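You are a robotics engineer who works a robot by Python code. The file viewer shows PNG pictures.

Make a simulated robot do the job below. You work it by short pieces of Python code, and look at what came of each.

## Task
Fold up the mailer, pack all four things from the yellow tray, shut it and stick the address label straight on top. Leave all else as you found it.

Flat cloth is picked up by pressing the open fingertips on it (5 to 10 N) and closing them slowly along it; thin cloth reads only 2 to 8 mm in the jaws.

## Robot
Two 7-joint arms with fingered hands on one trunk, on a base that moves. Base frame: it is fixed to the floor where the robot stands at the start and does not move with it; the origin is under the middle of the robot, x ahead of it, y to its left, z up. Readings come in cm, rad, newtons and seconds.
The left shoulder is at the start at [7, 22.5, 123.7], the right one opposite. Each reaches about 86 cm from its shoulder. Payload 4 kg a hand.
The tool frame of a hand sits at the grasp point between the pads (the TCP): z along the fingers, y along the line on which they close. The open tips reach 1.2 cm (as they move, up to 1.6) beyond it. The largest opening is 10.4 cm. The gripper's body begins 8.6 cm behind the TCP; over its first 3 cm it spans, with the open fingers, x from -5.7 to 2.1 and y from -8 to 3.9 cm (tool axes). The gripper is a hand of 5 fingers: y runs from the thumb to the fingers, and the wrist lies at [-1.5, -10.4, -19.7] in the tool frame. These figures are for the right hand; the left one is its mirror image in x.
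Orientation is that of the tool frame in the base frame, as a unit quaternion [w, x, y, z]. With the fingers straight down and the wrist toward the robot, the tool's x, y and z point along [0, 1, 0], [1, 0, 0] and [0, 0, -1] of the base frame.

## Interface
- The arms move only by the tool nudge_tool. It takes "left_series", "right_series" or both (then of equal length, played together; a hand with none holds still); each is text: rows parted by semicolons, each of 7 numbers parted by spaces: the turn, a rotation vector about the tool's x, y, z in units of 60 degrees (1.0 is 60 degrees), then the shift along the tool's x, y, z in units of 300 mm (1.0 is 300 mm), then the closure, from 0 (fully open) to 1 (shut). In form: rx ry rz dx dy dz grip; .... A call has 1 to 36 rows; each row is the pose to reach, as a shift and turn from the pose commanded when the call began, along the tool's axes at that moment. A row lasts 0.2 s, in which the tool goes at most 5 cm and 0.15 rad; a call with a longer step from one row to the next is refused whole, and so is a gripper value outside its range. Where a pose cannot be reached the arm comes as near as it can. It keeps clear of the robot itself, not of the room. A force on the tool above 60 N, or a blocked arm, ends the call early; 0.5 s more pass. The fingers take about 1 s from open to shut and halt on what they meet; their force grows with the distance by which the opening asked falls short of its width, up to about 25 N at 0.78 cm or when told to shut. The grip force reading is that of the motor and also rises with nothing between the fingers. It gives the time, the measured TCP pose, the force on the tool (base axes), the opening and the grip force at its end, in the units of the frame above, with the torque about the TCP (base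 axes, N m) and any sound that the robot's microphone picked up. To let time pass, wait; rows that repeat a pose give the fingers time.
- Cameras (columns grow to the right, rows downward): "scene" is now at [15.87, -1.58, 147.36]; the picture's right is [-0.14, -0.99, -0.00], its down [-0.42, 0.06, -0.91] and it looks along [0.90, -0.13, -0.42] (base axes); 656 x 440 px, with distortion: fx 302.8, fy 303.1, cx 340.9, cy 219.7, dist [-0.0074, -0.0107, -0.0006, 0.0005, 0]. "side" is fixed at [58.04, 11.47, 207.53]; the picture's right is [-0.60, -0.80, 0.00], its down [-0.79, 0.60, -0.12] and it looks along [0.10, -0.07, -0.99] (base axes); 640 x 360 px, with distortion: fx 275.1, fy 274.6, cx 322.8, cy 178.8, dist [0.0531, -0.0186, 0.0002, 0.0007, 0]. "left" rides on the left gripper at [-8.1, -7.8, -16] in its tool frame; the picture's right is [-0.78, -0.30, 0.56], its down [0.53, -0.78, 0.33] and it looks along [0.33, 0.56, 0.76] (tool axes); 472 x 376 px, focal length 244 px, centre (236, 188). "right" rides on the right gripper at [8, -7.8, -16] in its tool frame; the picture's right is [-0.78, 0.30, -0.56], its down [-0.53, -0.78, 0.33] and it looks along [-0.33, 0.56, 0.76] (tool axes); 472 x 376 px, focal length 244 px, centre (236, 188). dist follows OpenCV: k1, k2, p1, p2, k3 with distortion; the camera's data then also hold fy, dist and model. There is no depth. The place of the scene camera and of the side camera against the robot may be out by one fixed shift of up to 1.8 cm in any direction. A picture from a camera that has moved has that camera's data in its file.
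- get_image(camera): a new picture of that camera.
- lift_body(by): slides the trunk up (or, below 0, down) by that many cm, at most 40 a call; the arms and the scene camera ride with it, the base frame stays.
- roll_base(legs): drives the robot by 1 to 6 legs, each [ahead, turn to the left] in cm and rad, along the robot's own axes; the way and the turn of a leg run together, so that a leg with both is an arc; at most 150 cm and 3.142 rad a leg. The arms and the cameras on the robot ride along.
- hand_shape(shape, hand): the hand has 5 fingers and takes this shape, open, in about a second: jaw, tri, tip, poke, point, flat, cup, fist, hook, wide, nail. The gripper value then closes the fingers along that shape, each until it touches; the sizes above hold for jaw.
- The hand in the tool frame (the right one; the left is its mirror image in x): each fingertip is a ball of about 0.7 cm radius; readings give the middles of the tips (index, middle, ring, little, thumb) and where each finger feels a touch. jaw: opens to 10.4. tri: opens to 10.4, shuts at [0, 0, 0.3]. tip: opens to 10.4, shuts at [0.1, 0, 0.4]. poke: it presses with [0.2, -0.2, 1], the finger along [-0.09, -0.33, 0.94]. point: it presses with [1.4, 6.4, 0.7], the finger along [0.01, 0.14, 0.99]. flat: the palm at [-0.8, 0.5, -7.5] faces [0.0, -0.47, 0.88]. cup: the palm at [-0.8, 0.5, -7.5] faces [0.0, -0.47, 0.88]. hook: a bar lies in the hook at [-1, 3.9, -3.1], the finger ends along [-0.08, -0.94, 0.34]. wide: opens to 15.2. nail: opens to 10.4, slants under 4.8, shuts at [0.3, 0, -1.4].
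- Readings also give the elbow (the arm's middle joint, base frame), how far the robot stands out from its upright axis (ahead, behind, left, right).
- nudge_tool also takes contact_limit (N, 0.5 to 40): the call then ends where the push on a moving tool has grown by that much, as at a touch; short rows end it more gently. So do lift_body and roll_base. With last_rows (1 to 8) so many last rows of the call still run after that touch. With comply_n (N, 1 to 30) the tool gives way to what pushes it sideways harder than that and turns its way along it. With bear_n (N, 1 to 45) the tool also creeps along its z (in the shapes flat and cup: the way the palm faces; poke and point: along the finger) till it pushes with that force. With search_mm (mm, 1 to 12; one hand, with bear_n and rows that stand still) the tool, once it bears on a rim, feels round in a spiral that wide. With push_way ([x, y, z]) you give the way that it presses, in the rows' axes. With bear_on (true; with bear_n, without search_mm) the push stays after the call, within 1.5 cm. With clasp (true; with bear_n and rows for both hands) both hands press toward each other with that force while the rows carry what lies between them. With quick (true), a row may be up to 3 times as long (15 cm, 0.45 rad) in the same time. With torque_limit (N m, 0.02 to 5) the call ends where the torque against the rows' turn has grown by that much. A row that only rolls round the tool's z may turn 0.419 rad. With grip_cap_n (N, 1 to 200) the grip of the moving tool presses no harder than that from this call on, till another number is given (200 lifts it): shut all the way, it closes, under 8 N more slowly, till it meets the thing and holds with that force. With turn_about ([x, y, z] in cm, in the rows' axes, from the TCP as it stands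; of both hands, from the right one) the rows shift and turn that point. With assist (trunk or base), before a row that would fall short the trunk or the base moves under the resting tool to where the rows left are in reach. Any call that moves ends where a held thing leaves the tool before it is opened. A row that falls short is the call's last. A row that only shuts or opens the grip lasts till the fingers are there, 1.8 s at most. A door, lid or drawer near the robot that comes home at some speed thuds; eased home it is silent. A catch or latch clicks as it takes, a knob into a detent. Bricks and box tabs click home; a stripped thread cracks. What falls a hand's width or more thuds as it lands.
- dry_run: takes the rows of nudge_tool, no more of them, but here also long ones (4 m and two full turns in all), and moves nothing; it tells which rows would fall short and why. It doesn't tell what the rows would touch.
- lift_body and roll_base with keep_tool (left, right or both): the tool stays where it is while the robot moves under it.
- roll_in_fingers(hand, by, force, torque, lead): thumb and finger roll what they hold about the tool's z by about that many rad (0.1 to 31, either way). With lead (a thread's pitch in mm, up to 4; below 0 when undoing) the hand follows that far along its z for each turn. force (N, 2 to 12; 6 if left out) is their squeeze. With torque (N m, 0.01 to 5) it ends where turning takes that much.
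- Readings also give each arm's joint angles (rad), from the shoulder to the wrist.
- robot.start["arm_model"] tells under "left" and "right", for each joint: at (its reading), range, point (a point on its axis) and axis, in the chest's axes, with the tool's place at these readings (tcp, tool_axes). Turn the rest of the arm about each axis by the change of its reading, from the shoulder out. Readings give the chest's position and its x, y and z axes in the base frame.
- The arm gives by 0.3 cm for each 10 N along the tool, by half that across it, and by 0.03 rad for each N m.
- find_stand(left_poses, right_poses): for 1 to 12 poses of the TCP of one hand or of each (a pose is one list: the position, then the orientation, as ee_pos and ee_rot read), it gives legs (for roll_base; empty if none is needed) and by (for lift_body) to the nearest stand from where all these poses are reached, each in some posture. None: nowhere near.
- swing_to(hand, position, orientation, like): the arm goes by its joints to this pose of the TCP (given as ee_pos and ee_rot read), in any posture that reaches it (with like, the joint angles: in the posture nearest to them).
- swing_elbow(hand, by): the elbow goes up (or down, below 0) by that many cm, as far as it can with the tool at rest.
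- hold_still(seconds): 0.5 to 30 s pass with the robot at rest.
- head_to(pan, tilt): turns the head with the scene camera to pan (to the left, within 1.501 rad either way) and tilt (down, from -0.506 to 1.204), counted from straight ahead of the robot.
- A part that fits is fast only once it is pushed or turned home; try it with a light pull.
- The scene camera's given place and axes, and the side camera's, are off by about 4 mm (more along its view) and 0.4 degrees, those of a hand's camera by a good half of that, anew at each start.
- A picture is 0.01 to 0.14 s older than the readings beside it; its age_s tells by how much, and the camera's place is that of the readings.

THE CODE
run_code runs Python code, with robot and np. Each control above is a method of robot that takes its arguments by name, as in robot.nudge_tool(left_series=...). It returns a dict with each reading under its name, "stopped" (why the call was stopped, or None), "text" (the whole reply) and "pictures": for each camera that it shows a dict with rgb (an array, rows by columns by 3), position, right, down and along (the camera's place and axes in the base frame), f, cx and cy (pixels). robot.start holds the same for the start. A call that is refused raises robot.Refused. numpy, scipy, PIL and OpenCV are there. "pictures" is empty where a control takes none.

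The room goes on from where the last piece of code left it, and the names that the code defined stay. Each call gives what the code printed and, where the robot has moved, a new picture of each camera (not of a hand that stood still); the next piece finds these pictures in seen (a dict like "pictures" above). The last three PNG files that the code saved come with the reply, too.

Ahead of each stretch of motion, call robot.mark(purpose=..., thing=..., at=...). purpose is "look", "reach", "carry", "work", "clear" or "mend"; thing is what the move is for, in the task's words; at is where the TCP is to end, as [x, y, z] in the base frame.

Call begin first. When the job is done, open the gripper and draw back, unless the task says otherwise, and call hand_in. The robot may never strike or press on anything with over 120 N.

Request:
begin()

```text
The code runs in /workdir/runs/start0.
clock: 0.0
left_ee_pos: [59.84, 11.92, 107.61]
left_ee_rot: [-0.001, 0.707, 0.707, 0.0]
left_contact_force: [0.4, -0.4, -0.5]
left_wrist_torque: [-0.02, 0.0, -0.01]
left_grip_width: 10.39
left_gripper_force: 0.0
left_shape: jaw
left_fingertips: [[-0.61, 5.71, 0.31], [1.12, 5.92, 0.46], [2.86, 6.02, 0.0], [4.23, 5.73, -1.95], [-0.03, -5.93, 0.18]]
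left_joint angles: [0.88, 0.152, -0.426, 1.775, 0.248, -1.922, 0.476]
left_elbow: [33.43, 26.77, 104.24]
right_ee_pos: [49.68, -35.52, 105.61]
right_ee_rot: [0.0, 0.707, 0.707, 0.0]
right_contact_force: [0.4, 0.1, 0.2]
right_wrist_torque: [-0.03, -0.02, 0.01]
right_grip_width: 10.36
right_gripper_force: 0.0
right_shape: jaw
right_fingertips: [[0.67, 5.85, 0.34], [-1.09, 5.89, 0.36], [-2.78, 5.9, 0.07], [-4.35, 5.64, -1.86], [-0.07, -5.94, 0.29]]
right_joint angles: [0.452, 0.934, -0.047, 2.1, 0.899, -1.667, 0.447]
right_elbow: [17.24, -48.97, 107.03]
trunk travel left (down, up): [-73.2, 20.8]
robot x, y, heading: [0.0, -0.21, -0.006]
stands out: [67.5, 27.0, 33.1, 57.0]
chest position: [0.16, 0.07, 123.79]
chest axes: [[1.0, 0.0, -0.0002], [0.0, 1.0, 0.0001], [0.0002, -0.0001, 1.0]]
head pan, tilt: [-0.143, 0.436]
at 0 s; pictures: scene, right, left, side
```

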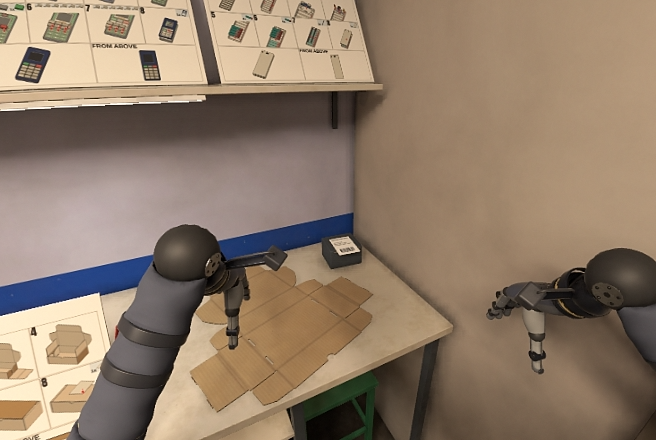

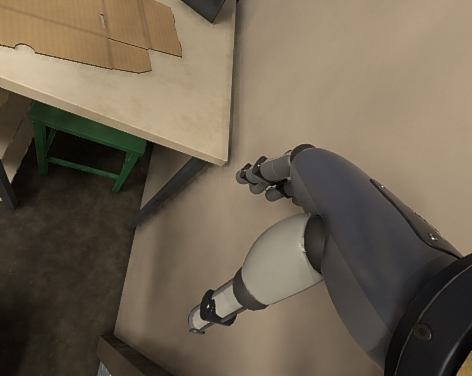

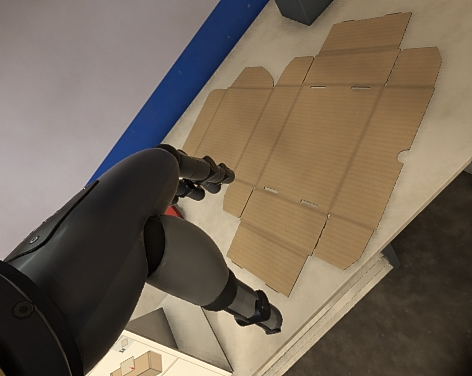

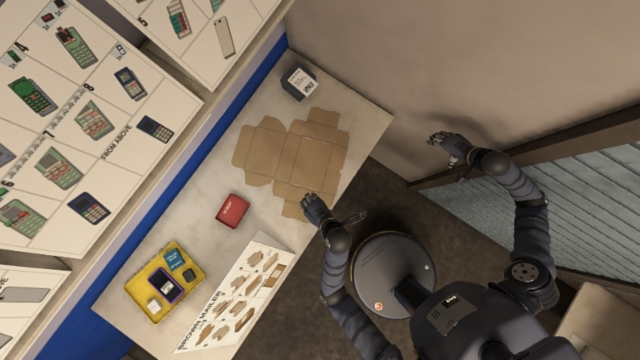

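```python
import numpy as np, cv2, json
from PIL import Image
S=robot.start
print(S.keys())
print(S['text'] if 'text' in S else '')
for k,v in S['pictures'].items():
    print(k,{a:(b if a!='rgb' else b.shape) for a,b in v.items()})
print(json.dumps(S['arm_model'],default=lambda o:np.array(o).tolist()))
def save(img,name,scale=3,box=None):
    if box is not None:
        x0,y0,x1,y1=box
        img=img[y0:y1,x0:x1]
    im=cv2.resize(np.ascontiguousarray(img),None,fx=scale,fy=scale,interpolation=cv2.INTER_CUBIC)
    Image.fromarray(im).save(name)
P=S['pictures']
save(P['side']['rgb'],'a.png',4,(80,40,420,360))
save(P['scene']['rgb'],'b.png',3,(0,200,480,440))
save(P['left']['rgb'],'c.png',3)
```

```text
dict_keys(['stopped', 'text', 'clock', 'left_ee_pos', 'left_ee_rot', 'left_contact_force', 'left_wrist_torque', 'left_grip_width', 'left_gripper_force', 'left_shape', 'left_fingertips', 'left_joint angles', 'left_elbow', 'right_ee_pos', 'right_ee_rot', 'right_contact_force', 'right_wrist_torque', 'right_grip_width', 'right_gripper_force', 'right_shape', 'right_fingertips', 'right_joint angles', 'right_elbow', 'trunk travel left (down, up)', 'robot x, y, heading', 'stands out', 'chest position', 'chest axes', 'head pan, tilt', 'pictures', 'arm_model'])
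clock: 0.0
left_ee_pos: [59.84, 11.92, 107.61]
left_ee_rot: [-0.001, 0.707, 0.707, 0.0]
left_contact_force: [0.4, -0.4, -0.5]
left_wrist_torque: [-0.02, 0.0, -0.01]
left_grip_width: 10.39
left_gripper_force: 0.0
left_shape: jaw
left_fingertips: [[-0.61, 5.71, 0.31], [1.12, 5.92, 0.46], [2.86, 6.02, 0.0], [4.23, 5.73, -1.95], [-0.03, -5.93, 0.18]]
left_joint angles: [0.88, 0.152, -0.426, 1.775, 0.248, -1.922, 0.476]
left_elbow: [33.43, 26.77, 104.24]
right_ee_pos: [49.68, -35.52, 105.61]
right_ee_rot: [0.0, 0.707, 0.707, 0.0]
right_contact_force: [0.4, 0.1, 0.2]
right_wrist_torque: [-0.03, -0.02, 0.01]
right_grip_width: 10.36
right_gripper_force: 0.0
right_shape: jaw
right_fingertips: [[0.67, 5.85, 0.34], [-1.09, 5.89, 0.36], [-2.78, 5.9, 0.07], [-4.35, 5.64, -1.86], [-0.07, -5.94, 0.29]]
right_joint angles: [0.452, 0.934, -0.047, 2.1, 0.899, -1.667, 0.447]
right_elbow: [17.24, -48.97, 107.03]
trunk travel left (down, up): [-73.2, 20.8]
robot x, y, heading: [0.0, -0.21, -0.006]
stands out: [67.5, 27.0, 33.1, 57.0]
chest position: [0.16, 0.07, 123.79]
chest axes: [[1.0, 0.0, -0.0002], [0.0, 1.0, 0.0001], [0.0002, -0.0001, 1.0]]
head pan, tilt: [-0.143, 0.436]
scene {'position': array([ 15.87,  -1.58, 147.36]), 'right': array([-1.422e-01, -9.898e-01, -1.000e-04]), 'down': array([-0.4179,  0.0601, -0.9065]), 'along': array([ 0.8973, -0.1289, -0.4222]), 'f': 302.8, 'cx': 340.9, 'cy': 219.7, 'fy': 303.1, 'dist': array([-0.0074, -0.0107, -0.0006,  0.0005,  0.    ]), 'model': 'radial', 'age_s': 0.054, 'rgb': (440, 656, 3)}
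right {'position': array([ 41.87, -27.55, 121.68]), 'right': array([ 0.2974, -0.7762,  0.556 ]), 'down': array([-0.7773, -0.5349, -0.3311]), 'along': array([ 0.5544, -0.3337, -0.7623]), 'f': 243.7, 'cx': 236.0, 'cy': 188.0, 'age_s': 0.035, 'rgb': (376, 472, 3)}
left {'position': array([ 52.07,   3.94, 123.61]), 'right': array([-0.2961, -0.7764, -0.5563]), 'down': array([-0.7783,  0.5338, -0.3306]), 'along': array([ 0.5537,  0.3351, -0.7623]), 'f': 243.7, 'cx': 236.0, 'cy': 188.0, 'age_s': 0.037, 'rgb': (376, 472, 3)}
side {'position': array([ 58.04,  11.47, 207.53]), 'right': array([-0.6037, -0.7972,  0.    ]), 'down': array([-0.7912,  0.5991, -0.1225]), 'along': array([ 0.0976, -0.0739, -0.9925]), 'f': 275.1, 'cx': 322.8, 'cy': 178.8, 'fy': 274.6, 'dist': array([ 0.0531, -0.0186,  0.0002,  0.0007,  0.    ]), 'model': 'radial', 'age_s': 0.022, 'rgb': (360, 640, 3)}
{"left": {"at": [0.87965, 0.15254, -0.42534, 1.7757, 0.24766, -1.92073, 0.47578], "range": [[-1.15192, 2.96706], [-0.40143, 2.56563], [-2.56563, 2.56563], [0.03491, 2.51327], [-2.86234, 2.86234], [-2.00713, 2.00713], [-3.00197, 3.00197]], "point": [[6.98, 15.51, 0.01], [6.98, 22.51, 0.01], [14.52, 24.02, -6.23], [33.37, 26.71, -19.46], [39.69, 22.58, -12.72], [49.4, 13.51, 3.65], [52.71, 13.51, -0.74]], "axis": [[0.0, -1.0, 0.0001], [0.6373, 0.0001, 0.7706], [-0.7617, -0.1519, 0.6299], [-0.1562, -0.9004, -0.406], [-0.4607, 0.4301, -0.7764], [-0.3656, -0.889, -0.2755], [-0.6017, 0.0, 0.7987]], "slides": [false, false, false, false, false, false, false], "tcp": [59.84, 12.01, -16.08], "tool_axes": [[-0.0002, 1.0, -0.0001], [1.0, 0.0002, -0.0001], [-0.0001, -0.0001, -1.0]]}, "right": {"at": [0.45256, 0.93427, -0.04712, 2.09911, 0.89937, -1.66749, 0.44628], "range": [[-1.15192, 2.96706], [-0.40143, 2.56563], [-2.56563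, 2.56563], [0.03491, 2.51327], [-2.86234, 2.86234], [-2.00713, 2.00713], [-3.00197, 3.00197]], "point": [[6.98, -15.49, 0.01], [6.98, -22.49, 0.01], [9.55, -30.45, -5.28], [17.39, -48.97, -16.82], [25.3, -46.07, -11.21], [39.19, -37.01, 1.8], [42.5, -37.01, -2.59]], "axis": [[0.0, -1.0, 0.0001], [-0.8992, -0.0001, -0.4375], [0.26, -0.8042, -0.5344], [-0.3091, -0.5937, 0.743], [0.659, 0.4296, 0.6174], [0.3446, -0.9021, 0.2598], [0.6019, -0.0001, -0.7986]], "slides": [false, false, false, false, false, false, false], "tcp": [49.63, -35.51, -17.92], "tool_axes": [[0.0001, 1.0, -0.0001], [1.0, -0.0001, 0.0001], [0.0001, -0.0001, -1.0]]}}
at 0 s; pictures: a.png, b.png, c.png
```

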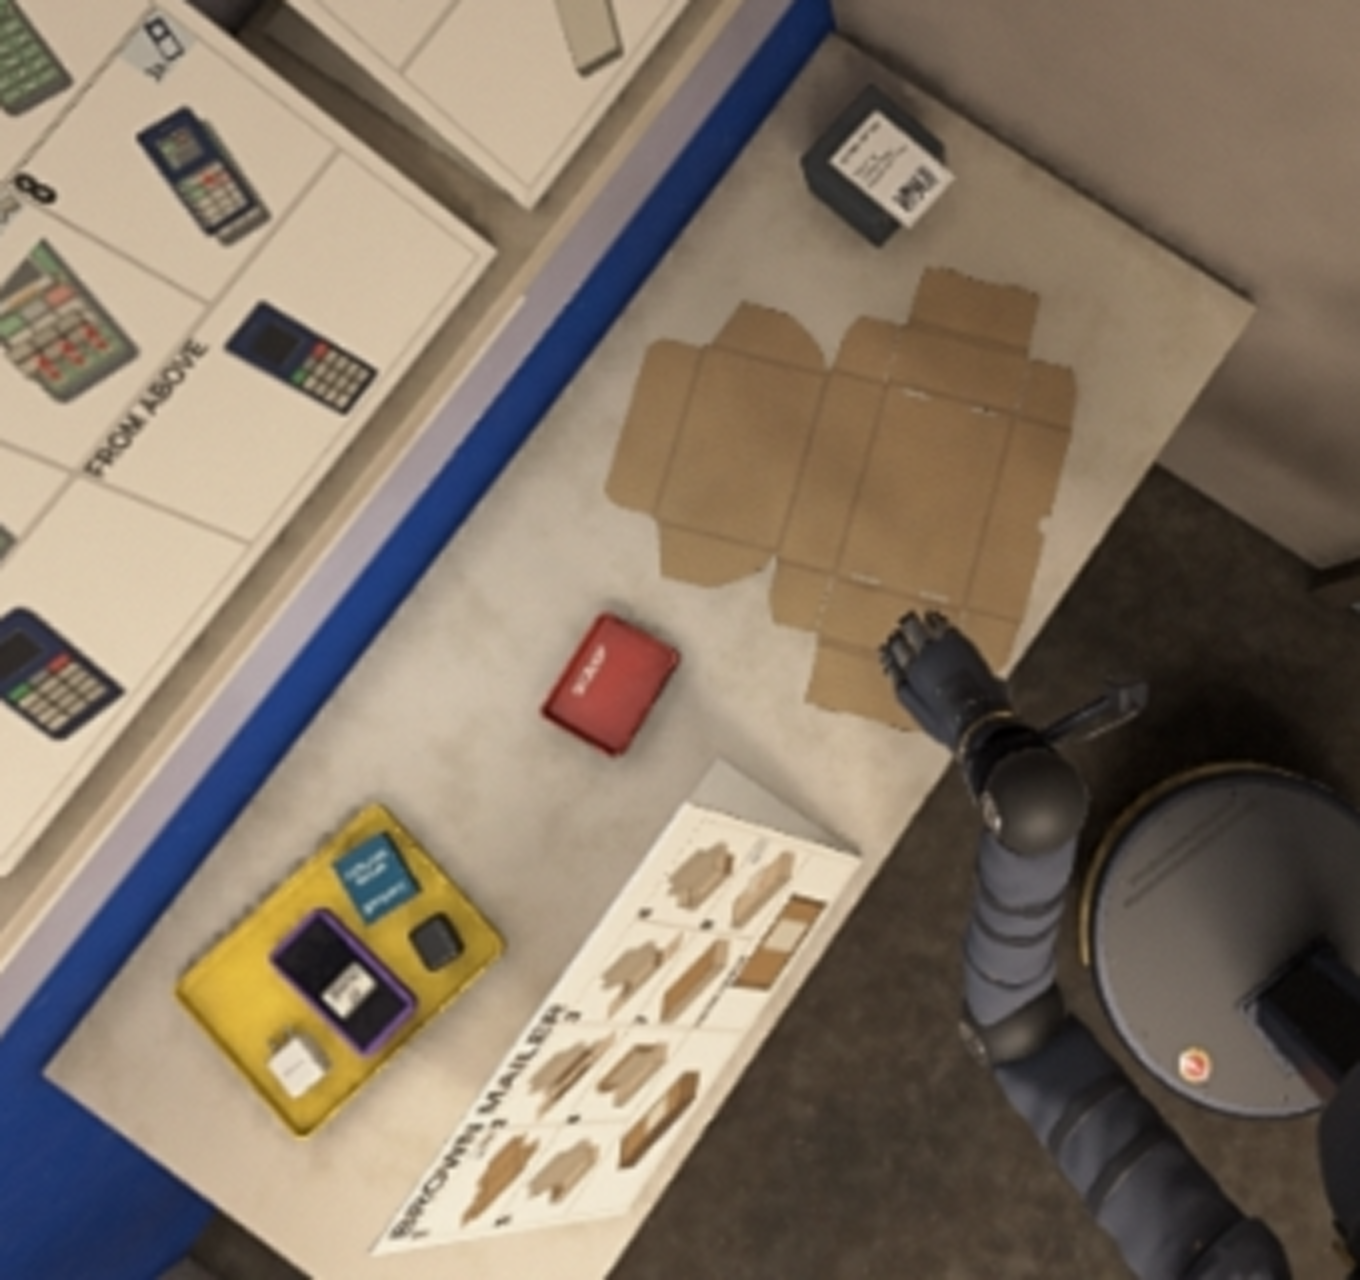

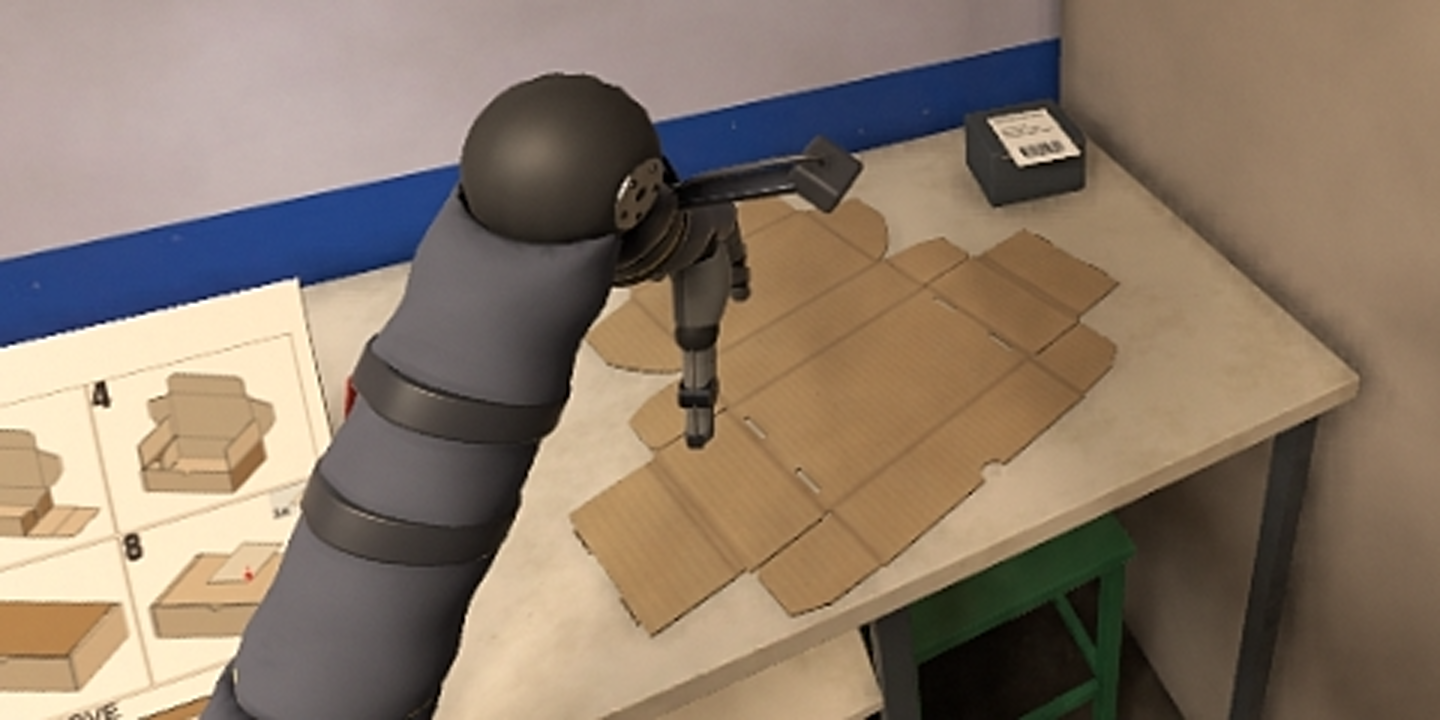

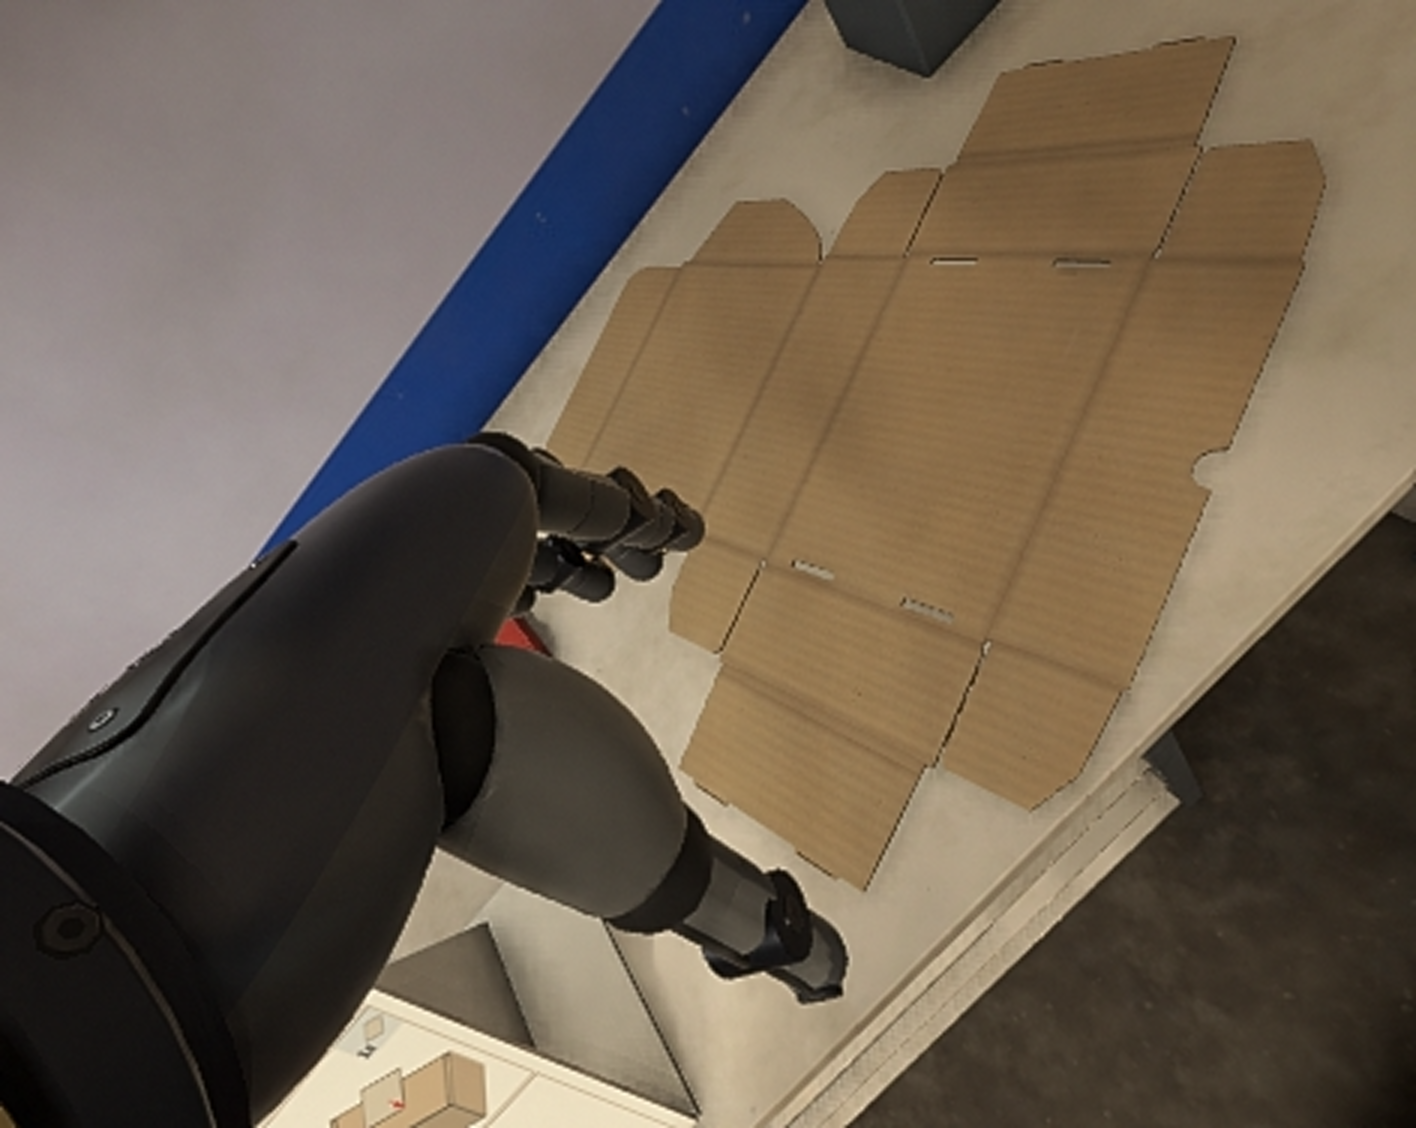

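```python
robot.mark(purpose="look",thing="mailer instruction sheet",at=[59.84,11.92,107.61])
r=robot.head_to(pan=0.75,tilt=0.8)
print(r['text'])
im=robot.get_image(camera='scene')
print(im.keys())
p=im['pictures']['scene']
save(p['rgb'],'a.png',2)
```

```text
clock: 1.6
left_ee_pos: [59.84, 11.92, 107.61]
left_ee_rot: [-0.001, 0.707, 0.707, 0.0]
left_contact_force: [-0.3, 0.1, 0.4]
left_wrist_torque: [-0.02, 0.0, 0.0]
left_grip_width: 10.39
left_gripper_force: 0.0
left_shape: jaw
left_fingertips: [[-0.61, 5.71, 0.31], [1.12, 5.92, 0.46], [2.86, 6.02, 0.0], [4.23, 5.73, -1.95], [-0.03, -5.93, 0.18]]
left_joint angles: [0.88, 0.152, -0.426, 1.775, 0.248, -1.922, 0.476]
left_elbow: [33.43, 26.77, 104.24]
right_ee_pos: [49.68, -35.52, 105.61]
right_ee_rot: [0.0, 0.707, 0.707, 0.0]
right_contact_force: [0.1, 0.0, -0.4]
right_wrist_torque: [-0.02, 0.0, 0.01]
right_grip_width: 10.36
right_gripper_force: 0.0
right_shape: jaw
right_fingertips: [[0.67, 5.85, 0.34], [-1.09, 5.89, 0.36], [-2.78, 5.9, 0.07], [-4.35, 5.64, -1.86], [-0.07, -5.94, 0.29]]
right_joint angles: [0.452, 0.934, -0.047, 2.1, 0.899, -1.667, 0.447]
right_elbow: [17.24, -48.97, 107.03]
trunk travel left (down, up): [-73.2, 20.8]
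robot x, y, heading: [0.0, -0.21, -0.006]
stands out: [67.5, 27.0, 33.1, 57.0]
chest position: [0.16, 0.06, 123.79]
chest axes: [[1.0, 0.0, -0.0002], [0.0, 1.0, 0.0001], [0.0002, -0.0001, 1.0]]
head pan, tilt: [0.75, 0.801]
dict_keys(['stopped', 'text', 'taken', 'pictures'])
at 2 s; pictures: scene, side, a.png
```

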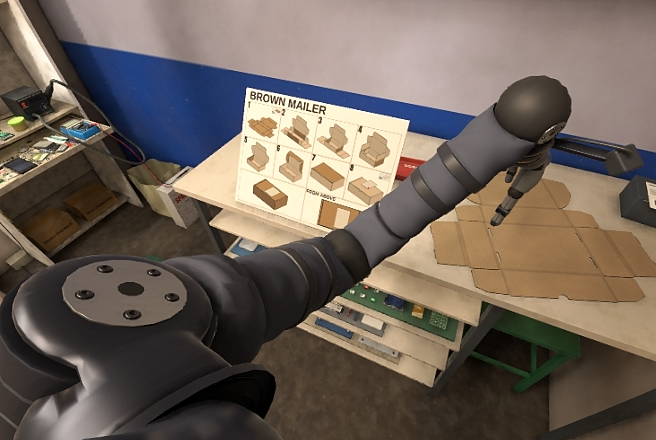

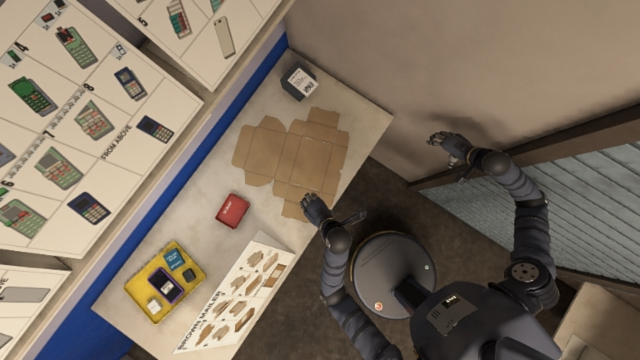

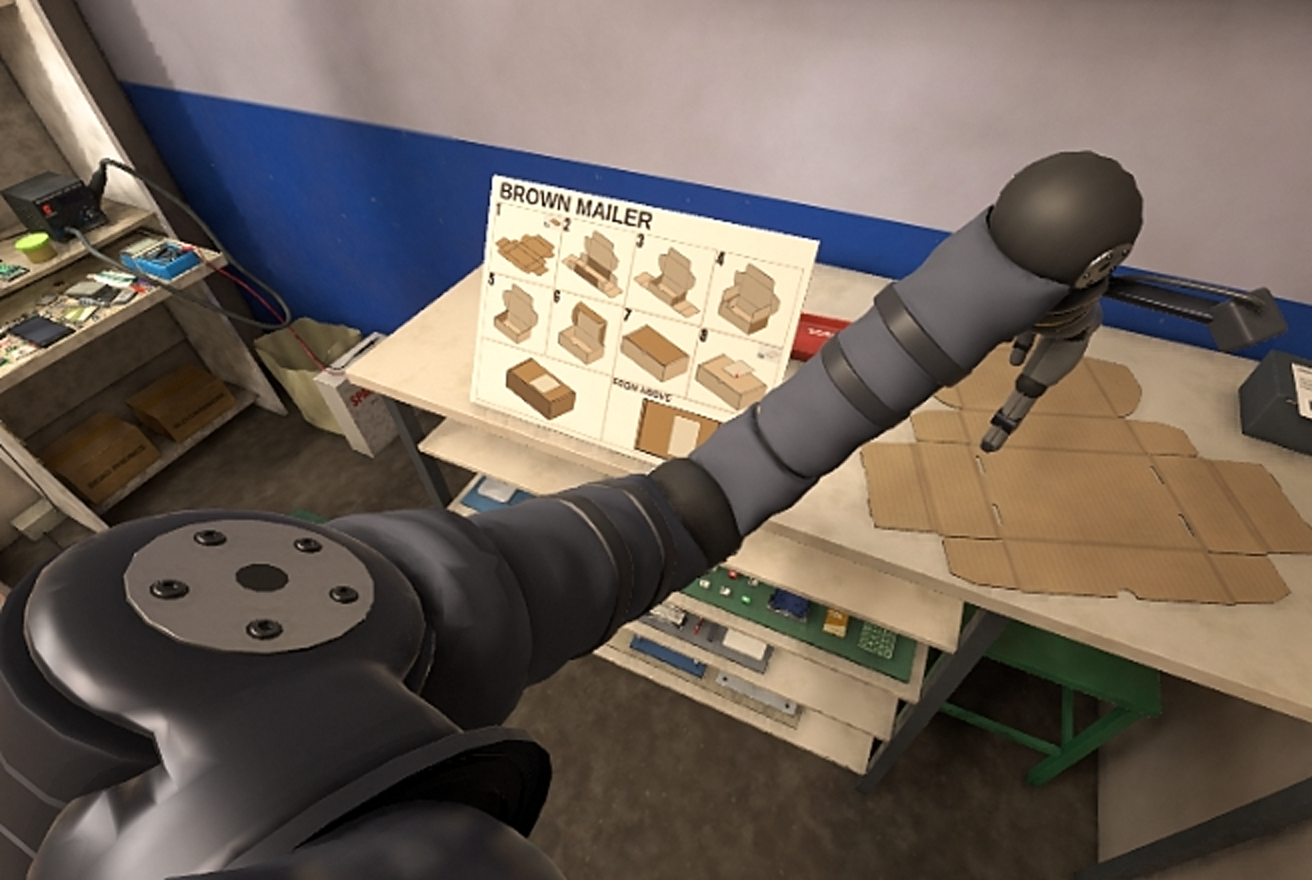

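```python
def grab(cam,n=1):
    ims=[];
    for i in range(n):
        p=robot.get_image(camera=cam)['pictures'][cam]
        ims.append(p['rgb'].astype(float))
    p=dict(p); p['rgb']=np.clip(np.mean(ims,0),0,255).astype(np.uint8)
    return p
sc1=grab('scene',6); sd1=grab('side',6)
save(sc1['rgb'],'a.png',8,(230,80,415,240))
save(S['pictures']['scene']['rgb'],'b.png',8,(0,290,120,440))
save(sd1['rgb'],'c.png',8,(165,225,305,360))
```

```text
at 2 s; pictures: a.png, b.png, c.png
```

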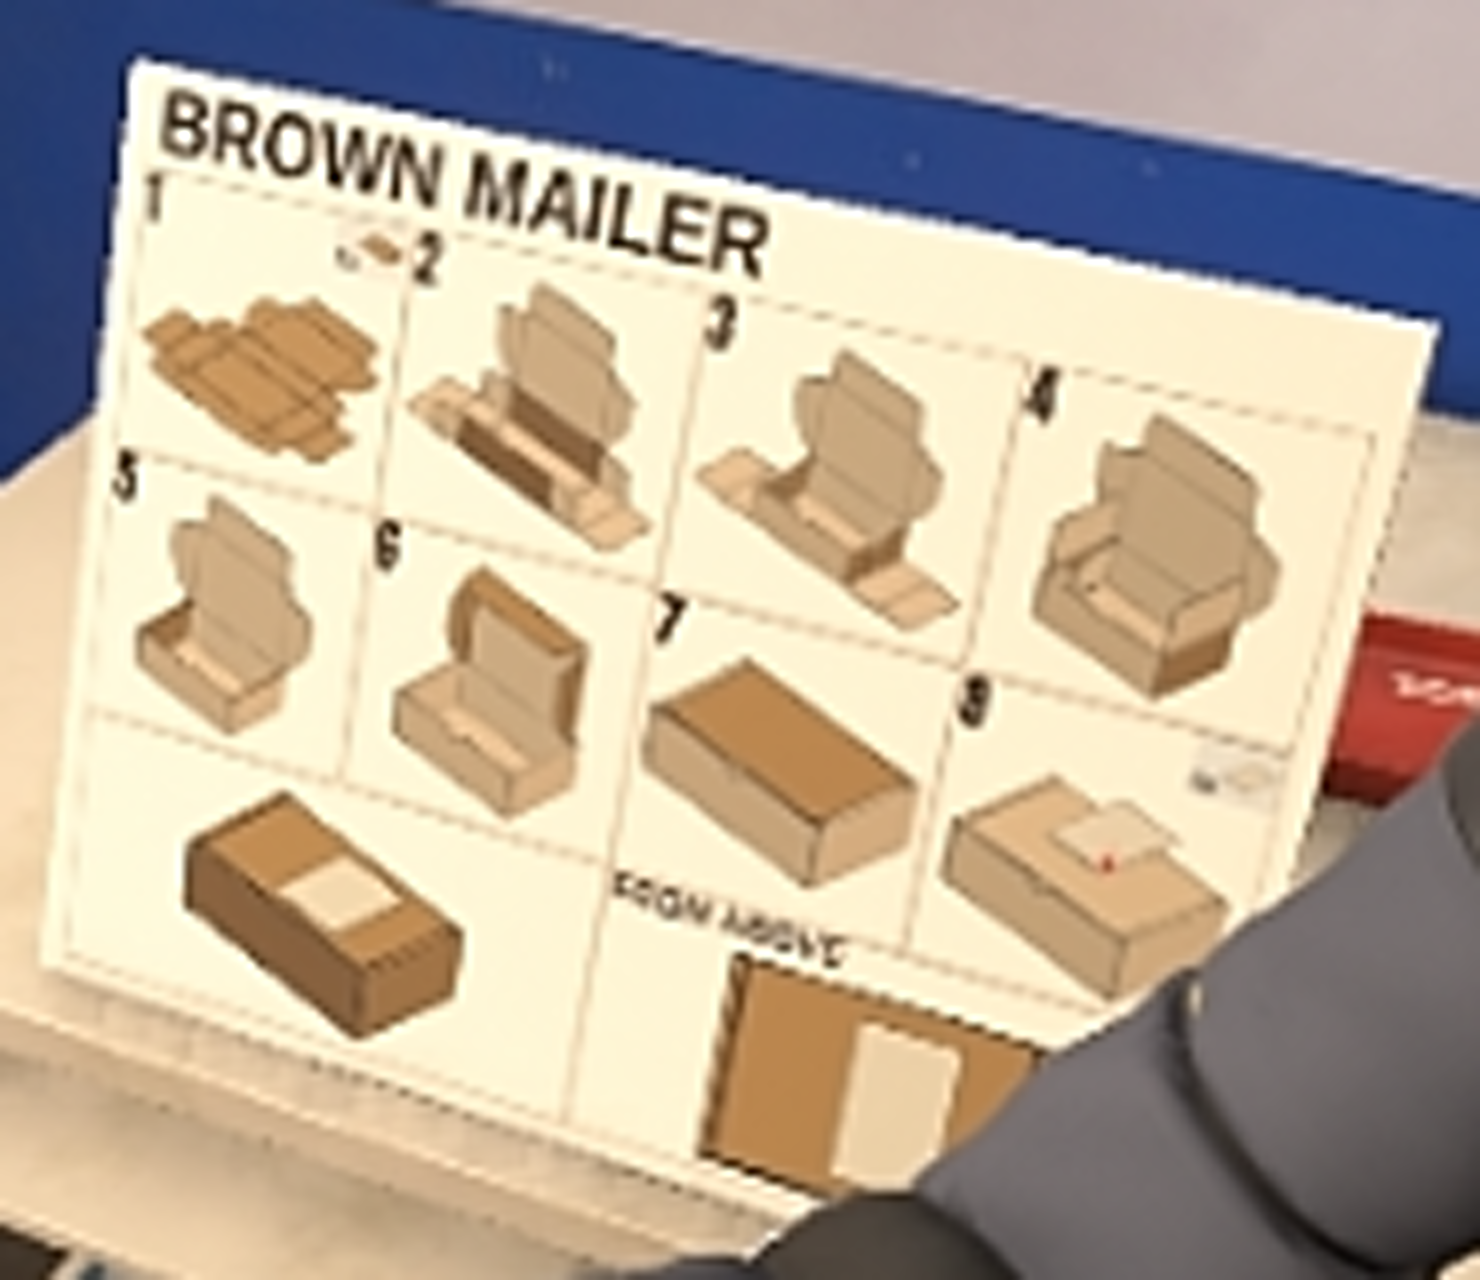

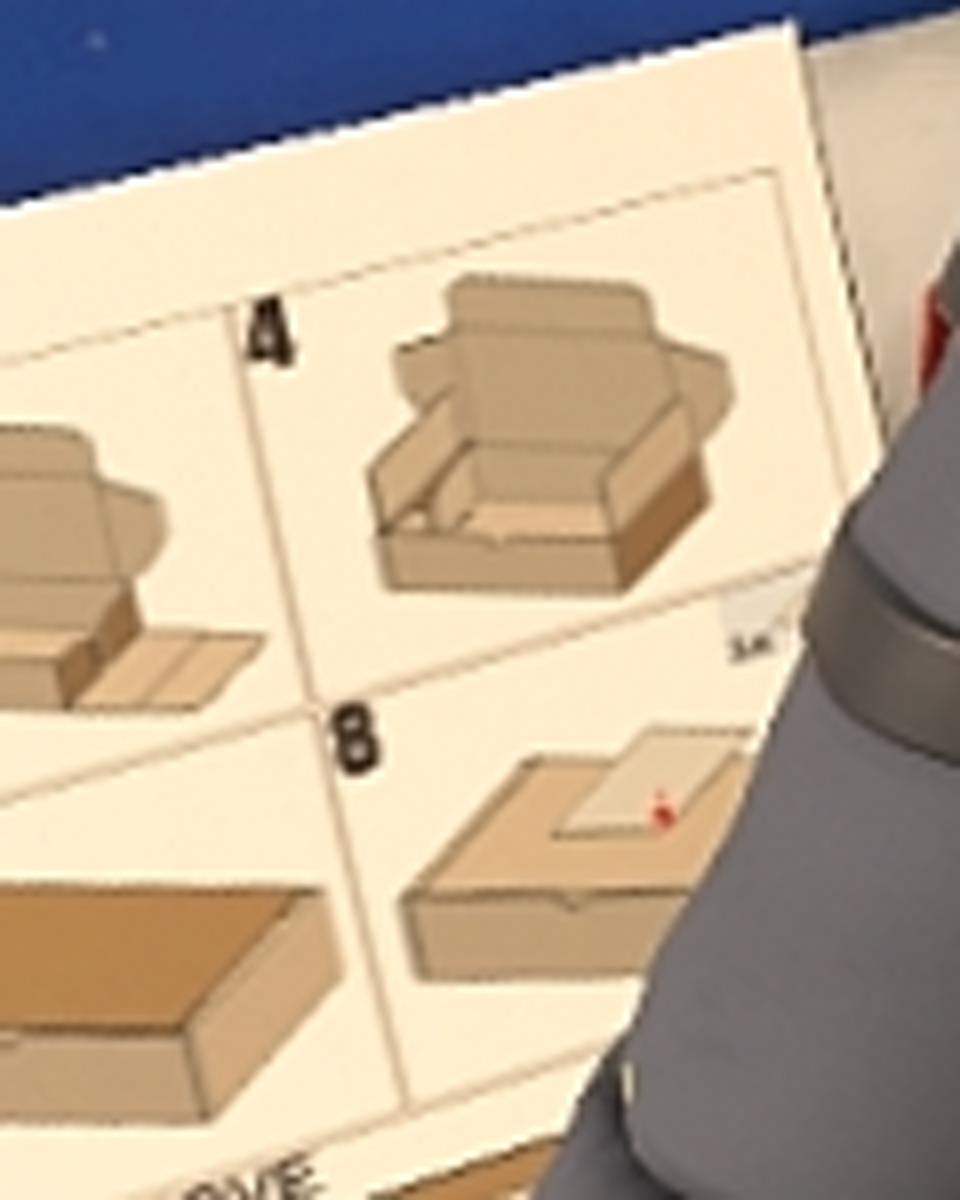

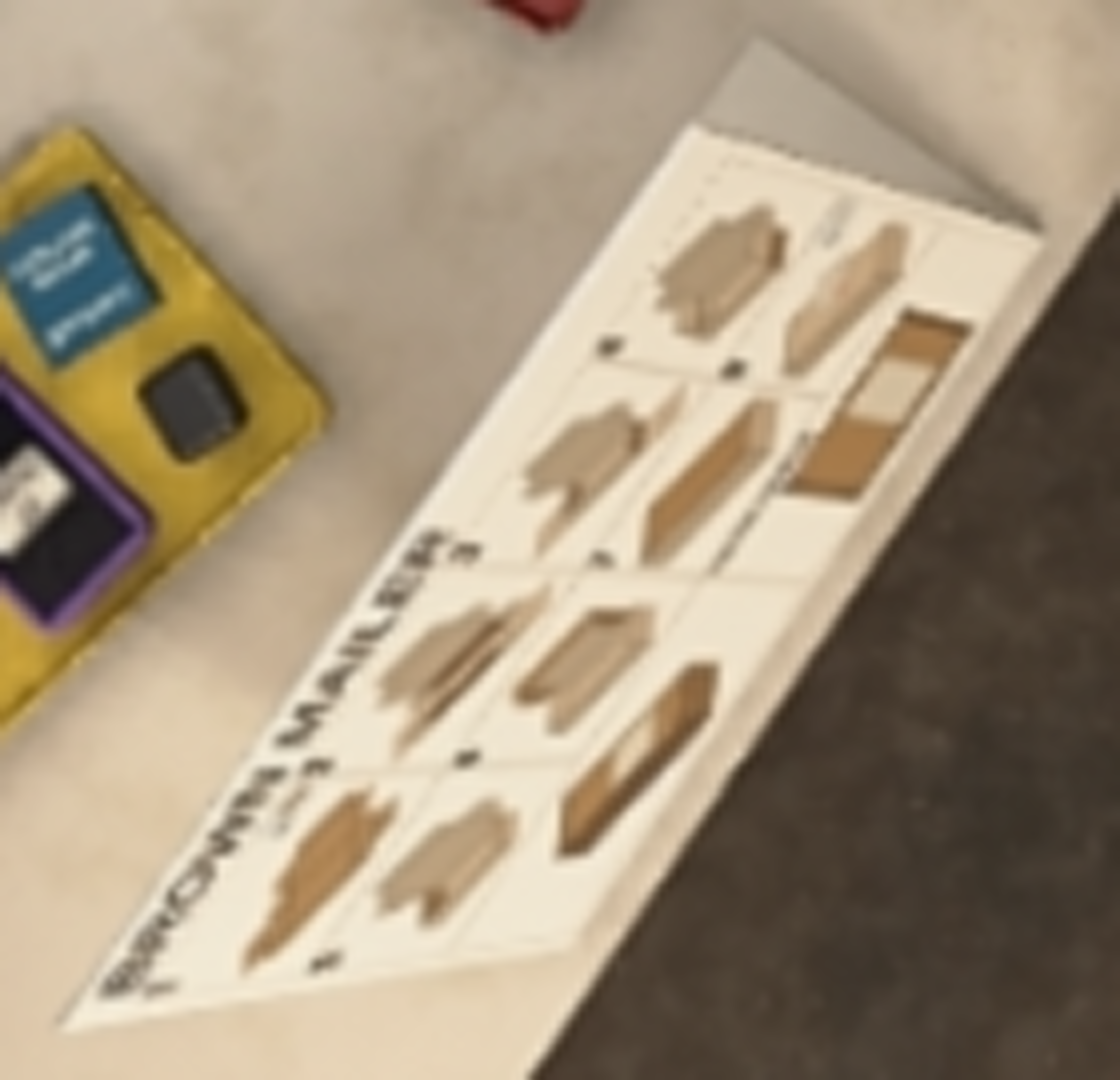

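```python
from scipy.spatial.transform import Rotation as Rot
from scipy.optimize import least_squares
np.set_printoptions(precision=2,suppress=True,linewidth=160)
def Kof(p): return np.array([[p['f'],0,p['cx']],[0,p.get('fy',p['f']),p['cy']],[0,0,1.]])
def Dof(p): return np.array(p.get('dist',np.zeros(5)),float)
def Rof(p):
    R=np.array([p['right'],p['down'],p['along']],float)
    u,s,vt=np.linalg.svd(R); return u@vt
def proj(p,X):
    X=np.atleast_2d(np.array(X,float))
    Y=(X-p['position'])@Rof(p).T
    uv,_=cv2.projectPoints(Y,np.zeros(3),np.zeros(3),Kof(p),Dof(p))
    return uv.reshape(-1,2)
def ray(p,uv):
    uv=np.atleast_2d(np.array(uv,float))
    n=cv2.undistortPoints(uv.reshape(-1,1,2),Kof(p),Dof(p)).reshape(-1,2)
    d=np.c_[n,np.ones(len(n))]@Rof(p)
    return d/np.linalg.norm(d,axis=1,keepdims=True)
def onz(p,uv,z):
    d=ray(p,uv); t=(z-p['position'][2])/d[:,2]
    return p['position']+d*t[:,None]
def tri(*obs):
    A=np.zeros((3,3));b=np.zeros(3)
    for p,uv in obs:
        d=ray(p,uv)[0]; M=np.eye(3)-np.outer(d,d); A+=M;b+=M@p['position']
    X=np.linalg.solve(A,b)
    return X,[np.round(proj(p,X)[0]-uv,1) for p,uv in obs]
def ortho(p,z,x0,x1,y0,y1,res=0.05,frame=None):
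    # image: up = +x, left = +y
    xs=np.arange(x1,x0,-res); ys=np.arange(y1,y0,-res)
    XX,YY=np.meshgrid(xs,ys,indexing='ij')
    pts=np.c_[XX.ravel(),YY.ravel(),np.full(XX.size,z)]
    if frame is not None: pts=frame(pts)
    uv=proj(p,pts).reshape(XX.shape+(2,)).astype(np.float32)
    return cv2.remap(p['rgb'],uv[...,0],uv[...,1],cv2.INTER_CUBIC)
lf0=grab('left',6); rt0=grab('right',6); sc0=S['pictures']['scene']
def up(x,y,s,x0=0,y0=0): return np.array([(x+0.5)/s-0.5+x0,(y+0.5)/s-0.5+y0])
# slots
print(tri((lf0,up(953,262,3)),(sc0,up(945,305,3,0,200)),(sd1,up(916,394,4,80,40)),(sc1,up(1157,473,2))))
print(tri((lf0,up(1083,264,3)),(sc0,up(1001,341,3,0,200)),(sd1,up(983,410,4,80,40)),(sc1,up(1187,523,2))))
print(tri((lf0,up(813,571,3)),(sc0,up(755,427,3,0,200)),(sd1,up(866,579,4,80,40)),(sc1,up(981,467,2))))
print(tri((lf0,up(927,610,3)),(sc0,up(808,480,3,0,200)),(sd1,up(934,596,4,80,40)),(sc1,up(998,515,2))))
print(tri((lf0,up(864,890,3)),(sc0,up(652,635,3,0,200)),(sc1,up(874,527,2))))
print(tri((lf0,up(1235,37,3)),(sc0,up(1119,283,3,0,200)),(sd1,up(1038,295,4,80,40))))
save(lf0['rgb'],'a.png',3); save(rt0['rgb'],'b.png',4,(0,0,260,200))
```

```text
(array([88.61, -3.49, 86.25]), [array([ 1.6, -4.7]), array([-1.7,  0.9]), array([-0.3,  0.3]), array([-0.5,  1.1])])
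(array([82.56, -8.41, 86.21]), [array([ 1.6, -5.7]), array([-1.9,  1.3]), array([-0.3,  0.3]), array([-0.2,  1.4])])
(array([74.83, 13.44, 86.45]), [array([ 1.6, -4. ]), array([-1.9,  1.6]), array([0.2, 0.6]), array([ 0. , -0.6])])
(array([68.81,  8.64, 86.5 ]), [array([ 2.3, -4.1]), array([-2.1,  1.4]), array([0. , 0.6]), array([ 0.2, -0.4])])
(array([57.28, 18.18, 86.85]), [array([ 2. , -1.1]), array([-2.9,  1.6]), array([ 1.4, -0.4])])
(array([ 89.8 , -21.87,  85.57]), [array([ 2.1, -4.6]), array([-1.3,  1.8]), array([-0.2, -0.2])])
at 2 s; pictures: a.png, b.png
```

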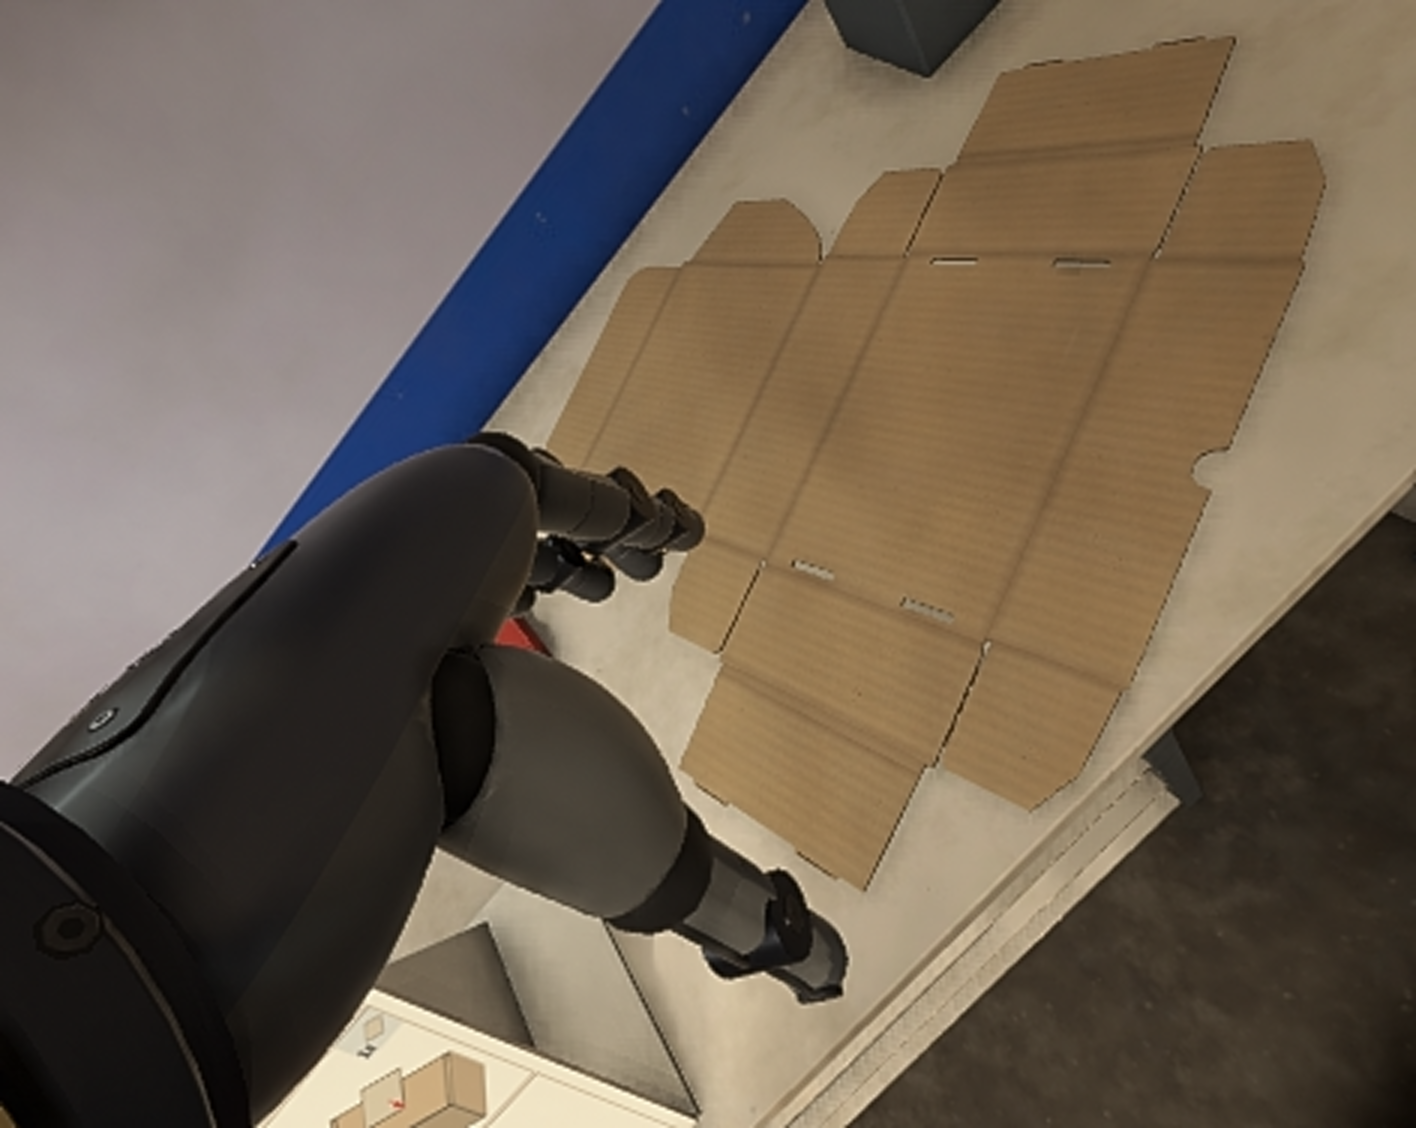

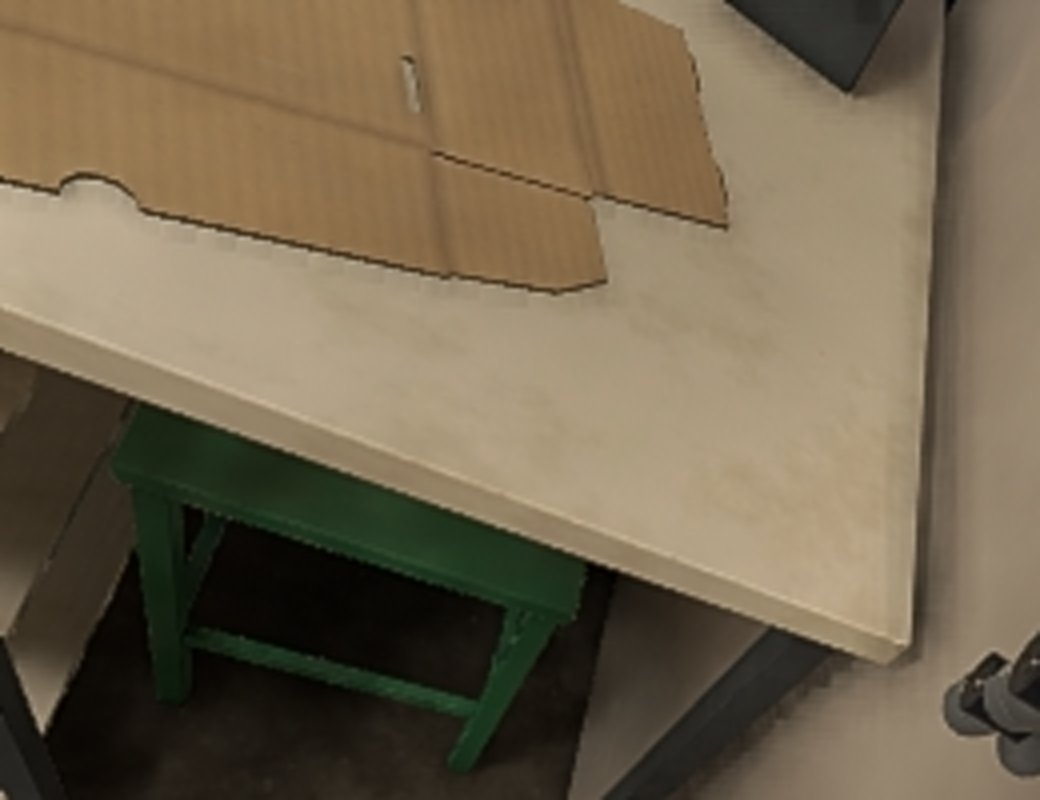

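```python
L=lambda x,y:('lf',up(x,y,3)); R_=lambda x,y:('rt',up(x,y,4)); S0=lambda x,y:('sc0',up(x,y,3,0,200)); SD=lambda x,y:('sd',up(x,y,4,80,40)); S1=lambda x,y:('sc1',up(x,y,2))
obs={
'slotBR':[L(953,262),S0(945,305),SD(916,394),S1(1157,473)],
'slotFR':[L(1083,264),S0(1001,341),SD(983,410),S1(1187,523),R_(411,84)],
'slotBL':[L(813,571),S0(755,427),SD(866,579),S1(981,467)],
'slotFL':[L(927,610),S0(808,480),SD(934,596),S1(998,515)],
'iwFL':[L(864,890),S0(652,635),S1(874,527)],
'iwBL':[L(681,766),S0(571,518),S1(861,452),SD(806,700)],
'iwFR':[L(1235,37),S0(1119,283),SD(1038,295),R_(728,228)],
'iwBR':[L(1001,72),S0(1026,229),SD(924,269),R_(682,30)],
'earFR':[L(1311,140),R_(607,282),S0(1116,345)],
'earFL':[L(1031,809),S0(792,614),S1(951,573)],
'notchR':[L(1228,449),R_(140,208),S0(1003,469),S1(1137,596)],
'notchL':[L(1210,489),R_(58,191),S0(983,482),S1(1116,595)],
'cFR':[L(1157,257),R_(432,152),S0(1036,356)],
'cFL':[L(986,646),S0(826,513),S1(1003,538)],
'tab':[R_(912,643),S0(1358,378),SD(1255,305)],
'hold':[L(928,76),R_(851,92),S0(995,206),SD(880,246)],
}
cams={'lf':lf0,'rt':rt0,'sc0':sc0,'sc1':sc1,'sd':sd1}
def adj(p,dt,dr):
    q=dict(p); R=Rot.from_rotvec(dr).as_matrix()
    Rc=R@Rof(p)
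    q['right'],q['down'],q['along']=Rc; q['position']=np.array(p['position'])+dt
    return q
names=list(obs)
X0=np.array([tri(*[(cams[c],uv) for c,uv in obs[n]])[0] for n in names])
def unpack(v):
    cs={'lf':adj(lf0,v[0:3],v[3:6]),'rt':adj(rt0,v[6:9],v[9:12]),'sc0':adj(sc0,v[12:15],v[15:18]),'sc1':adj(sc1,v[12:15],v[15:18]),'sd':adj(sd1,v[18:21],v[21:24])}
    Z=v[24]; XY=v[25:].reshape(-1,2)
    X=np.c_[XY,np.full(len(XY),Z)]
    for i,n in enumerate(names):
        if n in('tab','hold'): X[i,2]-=0.2
    return cs,X
sig=np.r_[[.2]*3,[.004]*3,[.2]*3,[.004]*3,[1.1]*3,[.007]*3,[1.1]*3,[.007]*3]
def res(v):
    cs,X=unpack(v); r=[]
    for i,n in enumerate(names):
        for c,uv in obs[n]: r+=list((proj(cs[c],X[i])[0]-uv)/0.5)
    return np.r_[r,v[:24]/sig]
sol=least_squares(res,np.r_[np.zeros(24),86,X0[:,:2].ravel()])
cs,X=unpack(sol.x)
print(np.round(sol.x[:24].reshape(4,6),4).tolist(),sol.x[24]); print(np.std(sol.fun[:-24])*.5)
cov=np.linalg.inv(sol.jac.T@sol.jac); print(np.sqrt(np.diag(cov))[24:29])
for n,x in zip(names,X): print(n,x)
CAL={'left':(sol.x[0:3],sol.x[3:6]),'right':(sol.x[6:9],sol.x[9:12]),'scene':(sol.x[12:15],sol.x[15:18]),'side':(sol.x[18:21],sol.x[21:24])}
Pd=dict(zip(names,X))
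```

```text
[[-0.5541, 0.719, -0.2282, -0.0409, 0.0088, -0.0233], [0.5739, -0.8353, 0.2996, -0.0436, 0.0246, 0.0194], [1.1897, 3.1729, -0.8469, 0.0009, -0.0299, -0.0182], [-1.7863, 0.3459, -1.3137, -0.0082, 0.0109, -0.0291]] 87.60464281819212
3.1869740458375464
[0.32 0.39 0.21 0.33 0.19]
slotBR [87.58 -2.98 87.6 ]
slotFR [81.04 -7.12 87.6 ]
slotBL [74.76 13.94 87.6 ]
slotFL [68.73  9.49 87.6 ]
iwFL [58.13 19.14 87.6 ]
iwBL [68.4  26.63 87.6 ]
iwFR [ 87.32 -20.16  87.6 ]
iwBR [ 97.95 -12.08  87.6 ]
earFR [ 78.71 -17.69  87.6 ]
earFL [58.01 10.23 87.6 ]
notchR [67.44 -5.58 87.6 ]
notchL [66.22 -3.91 87.6 ]
cFR [78.37 -9.63 87.6 ]
cFL [65.53  7.97 87.6 ]
tab [ 72.3  -37.92  87.4 ]
hold [105.51 -13.25  87.4 ]
at 2 s; pictures: none, as the robot has not moved
```

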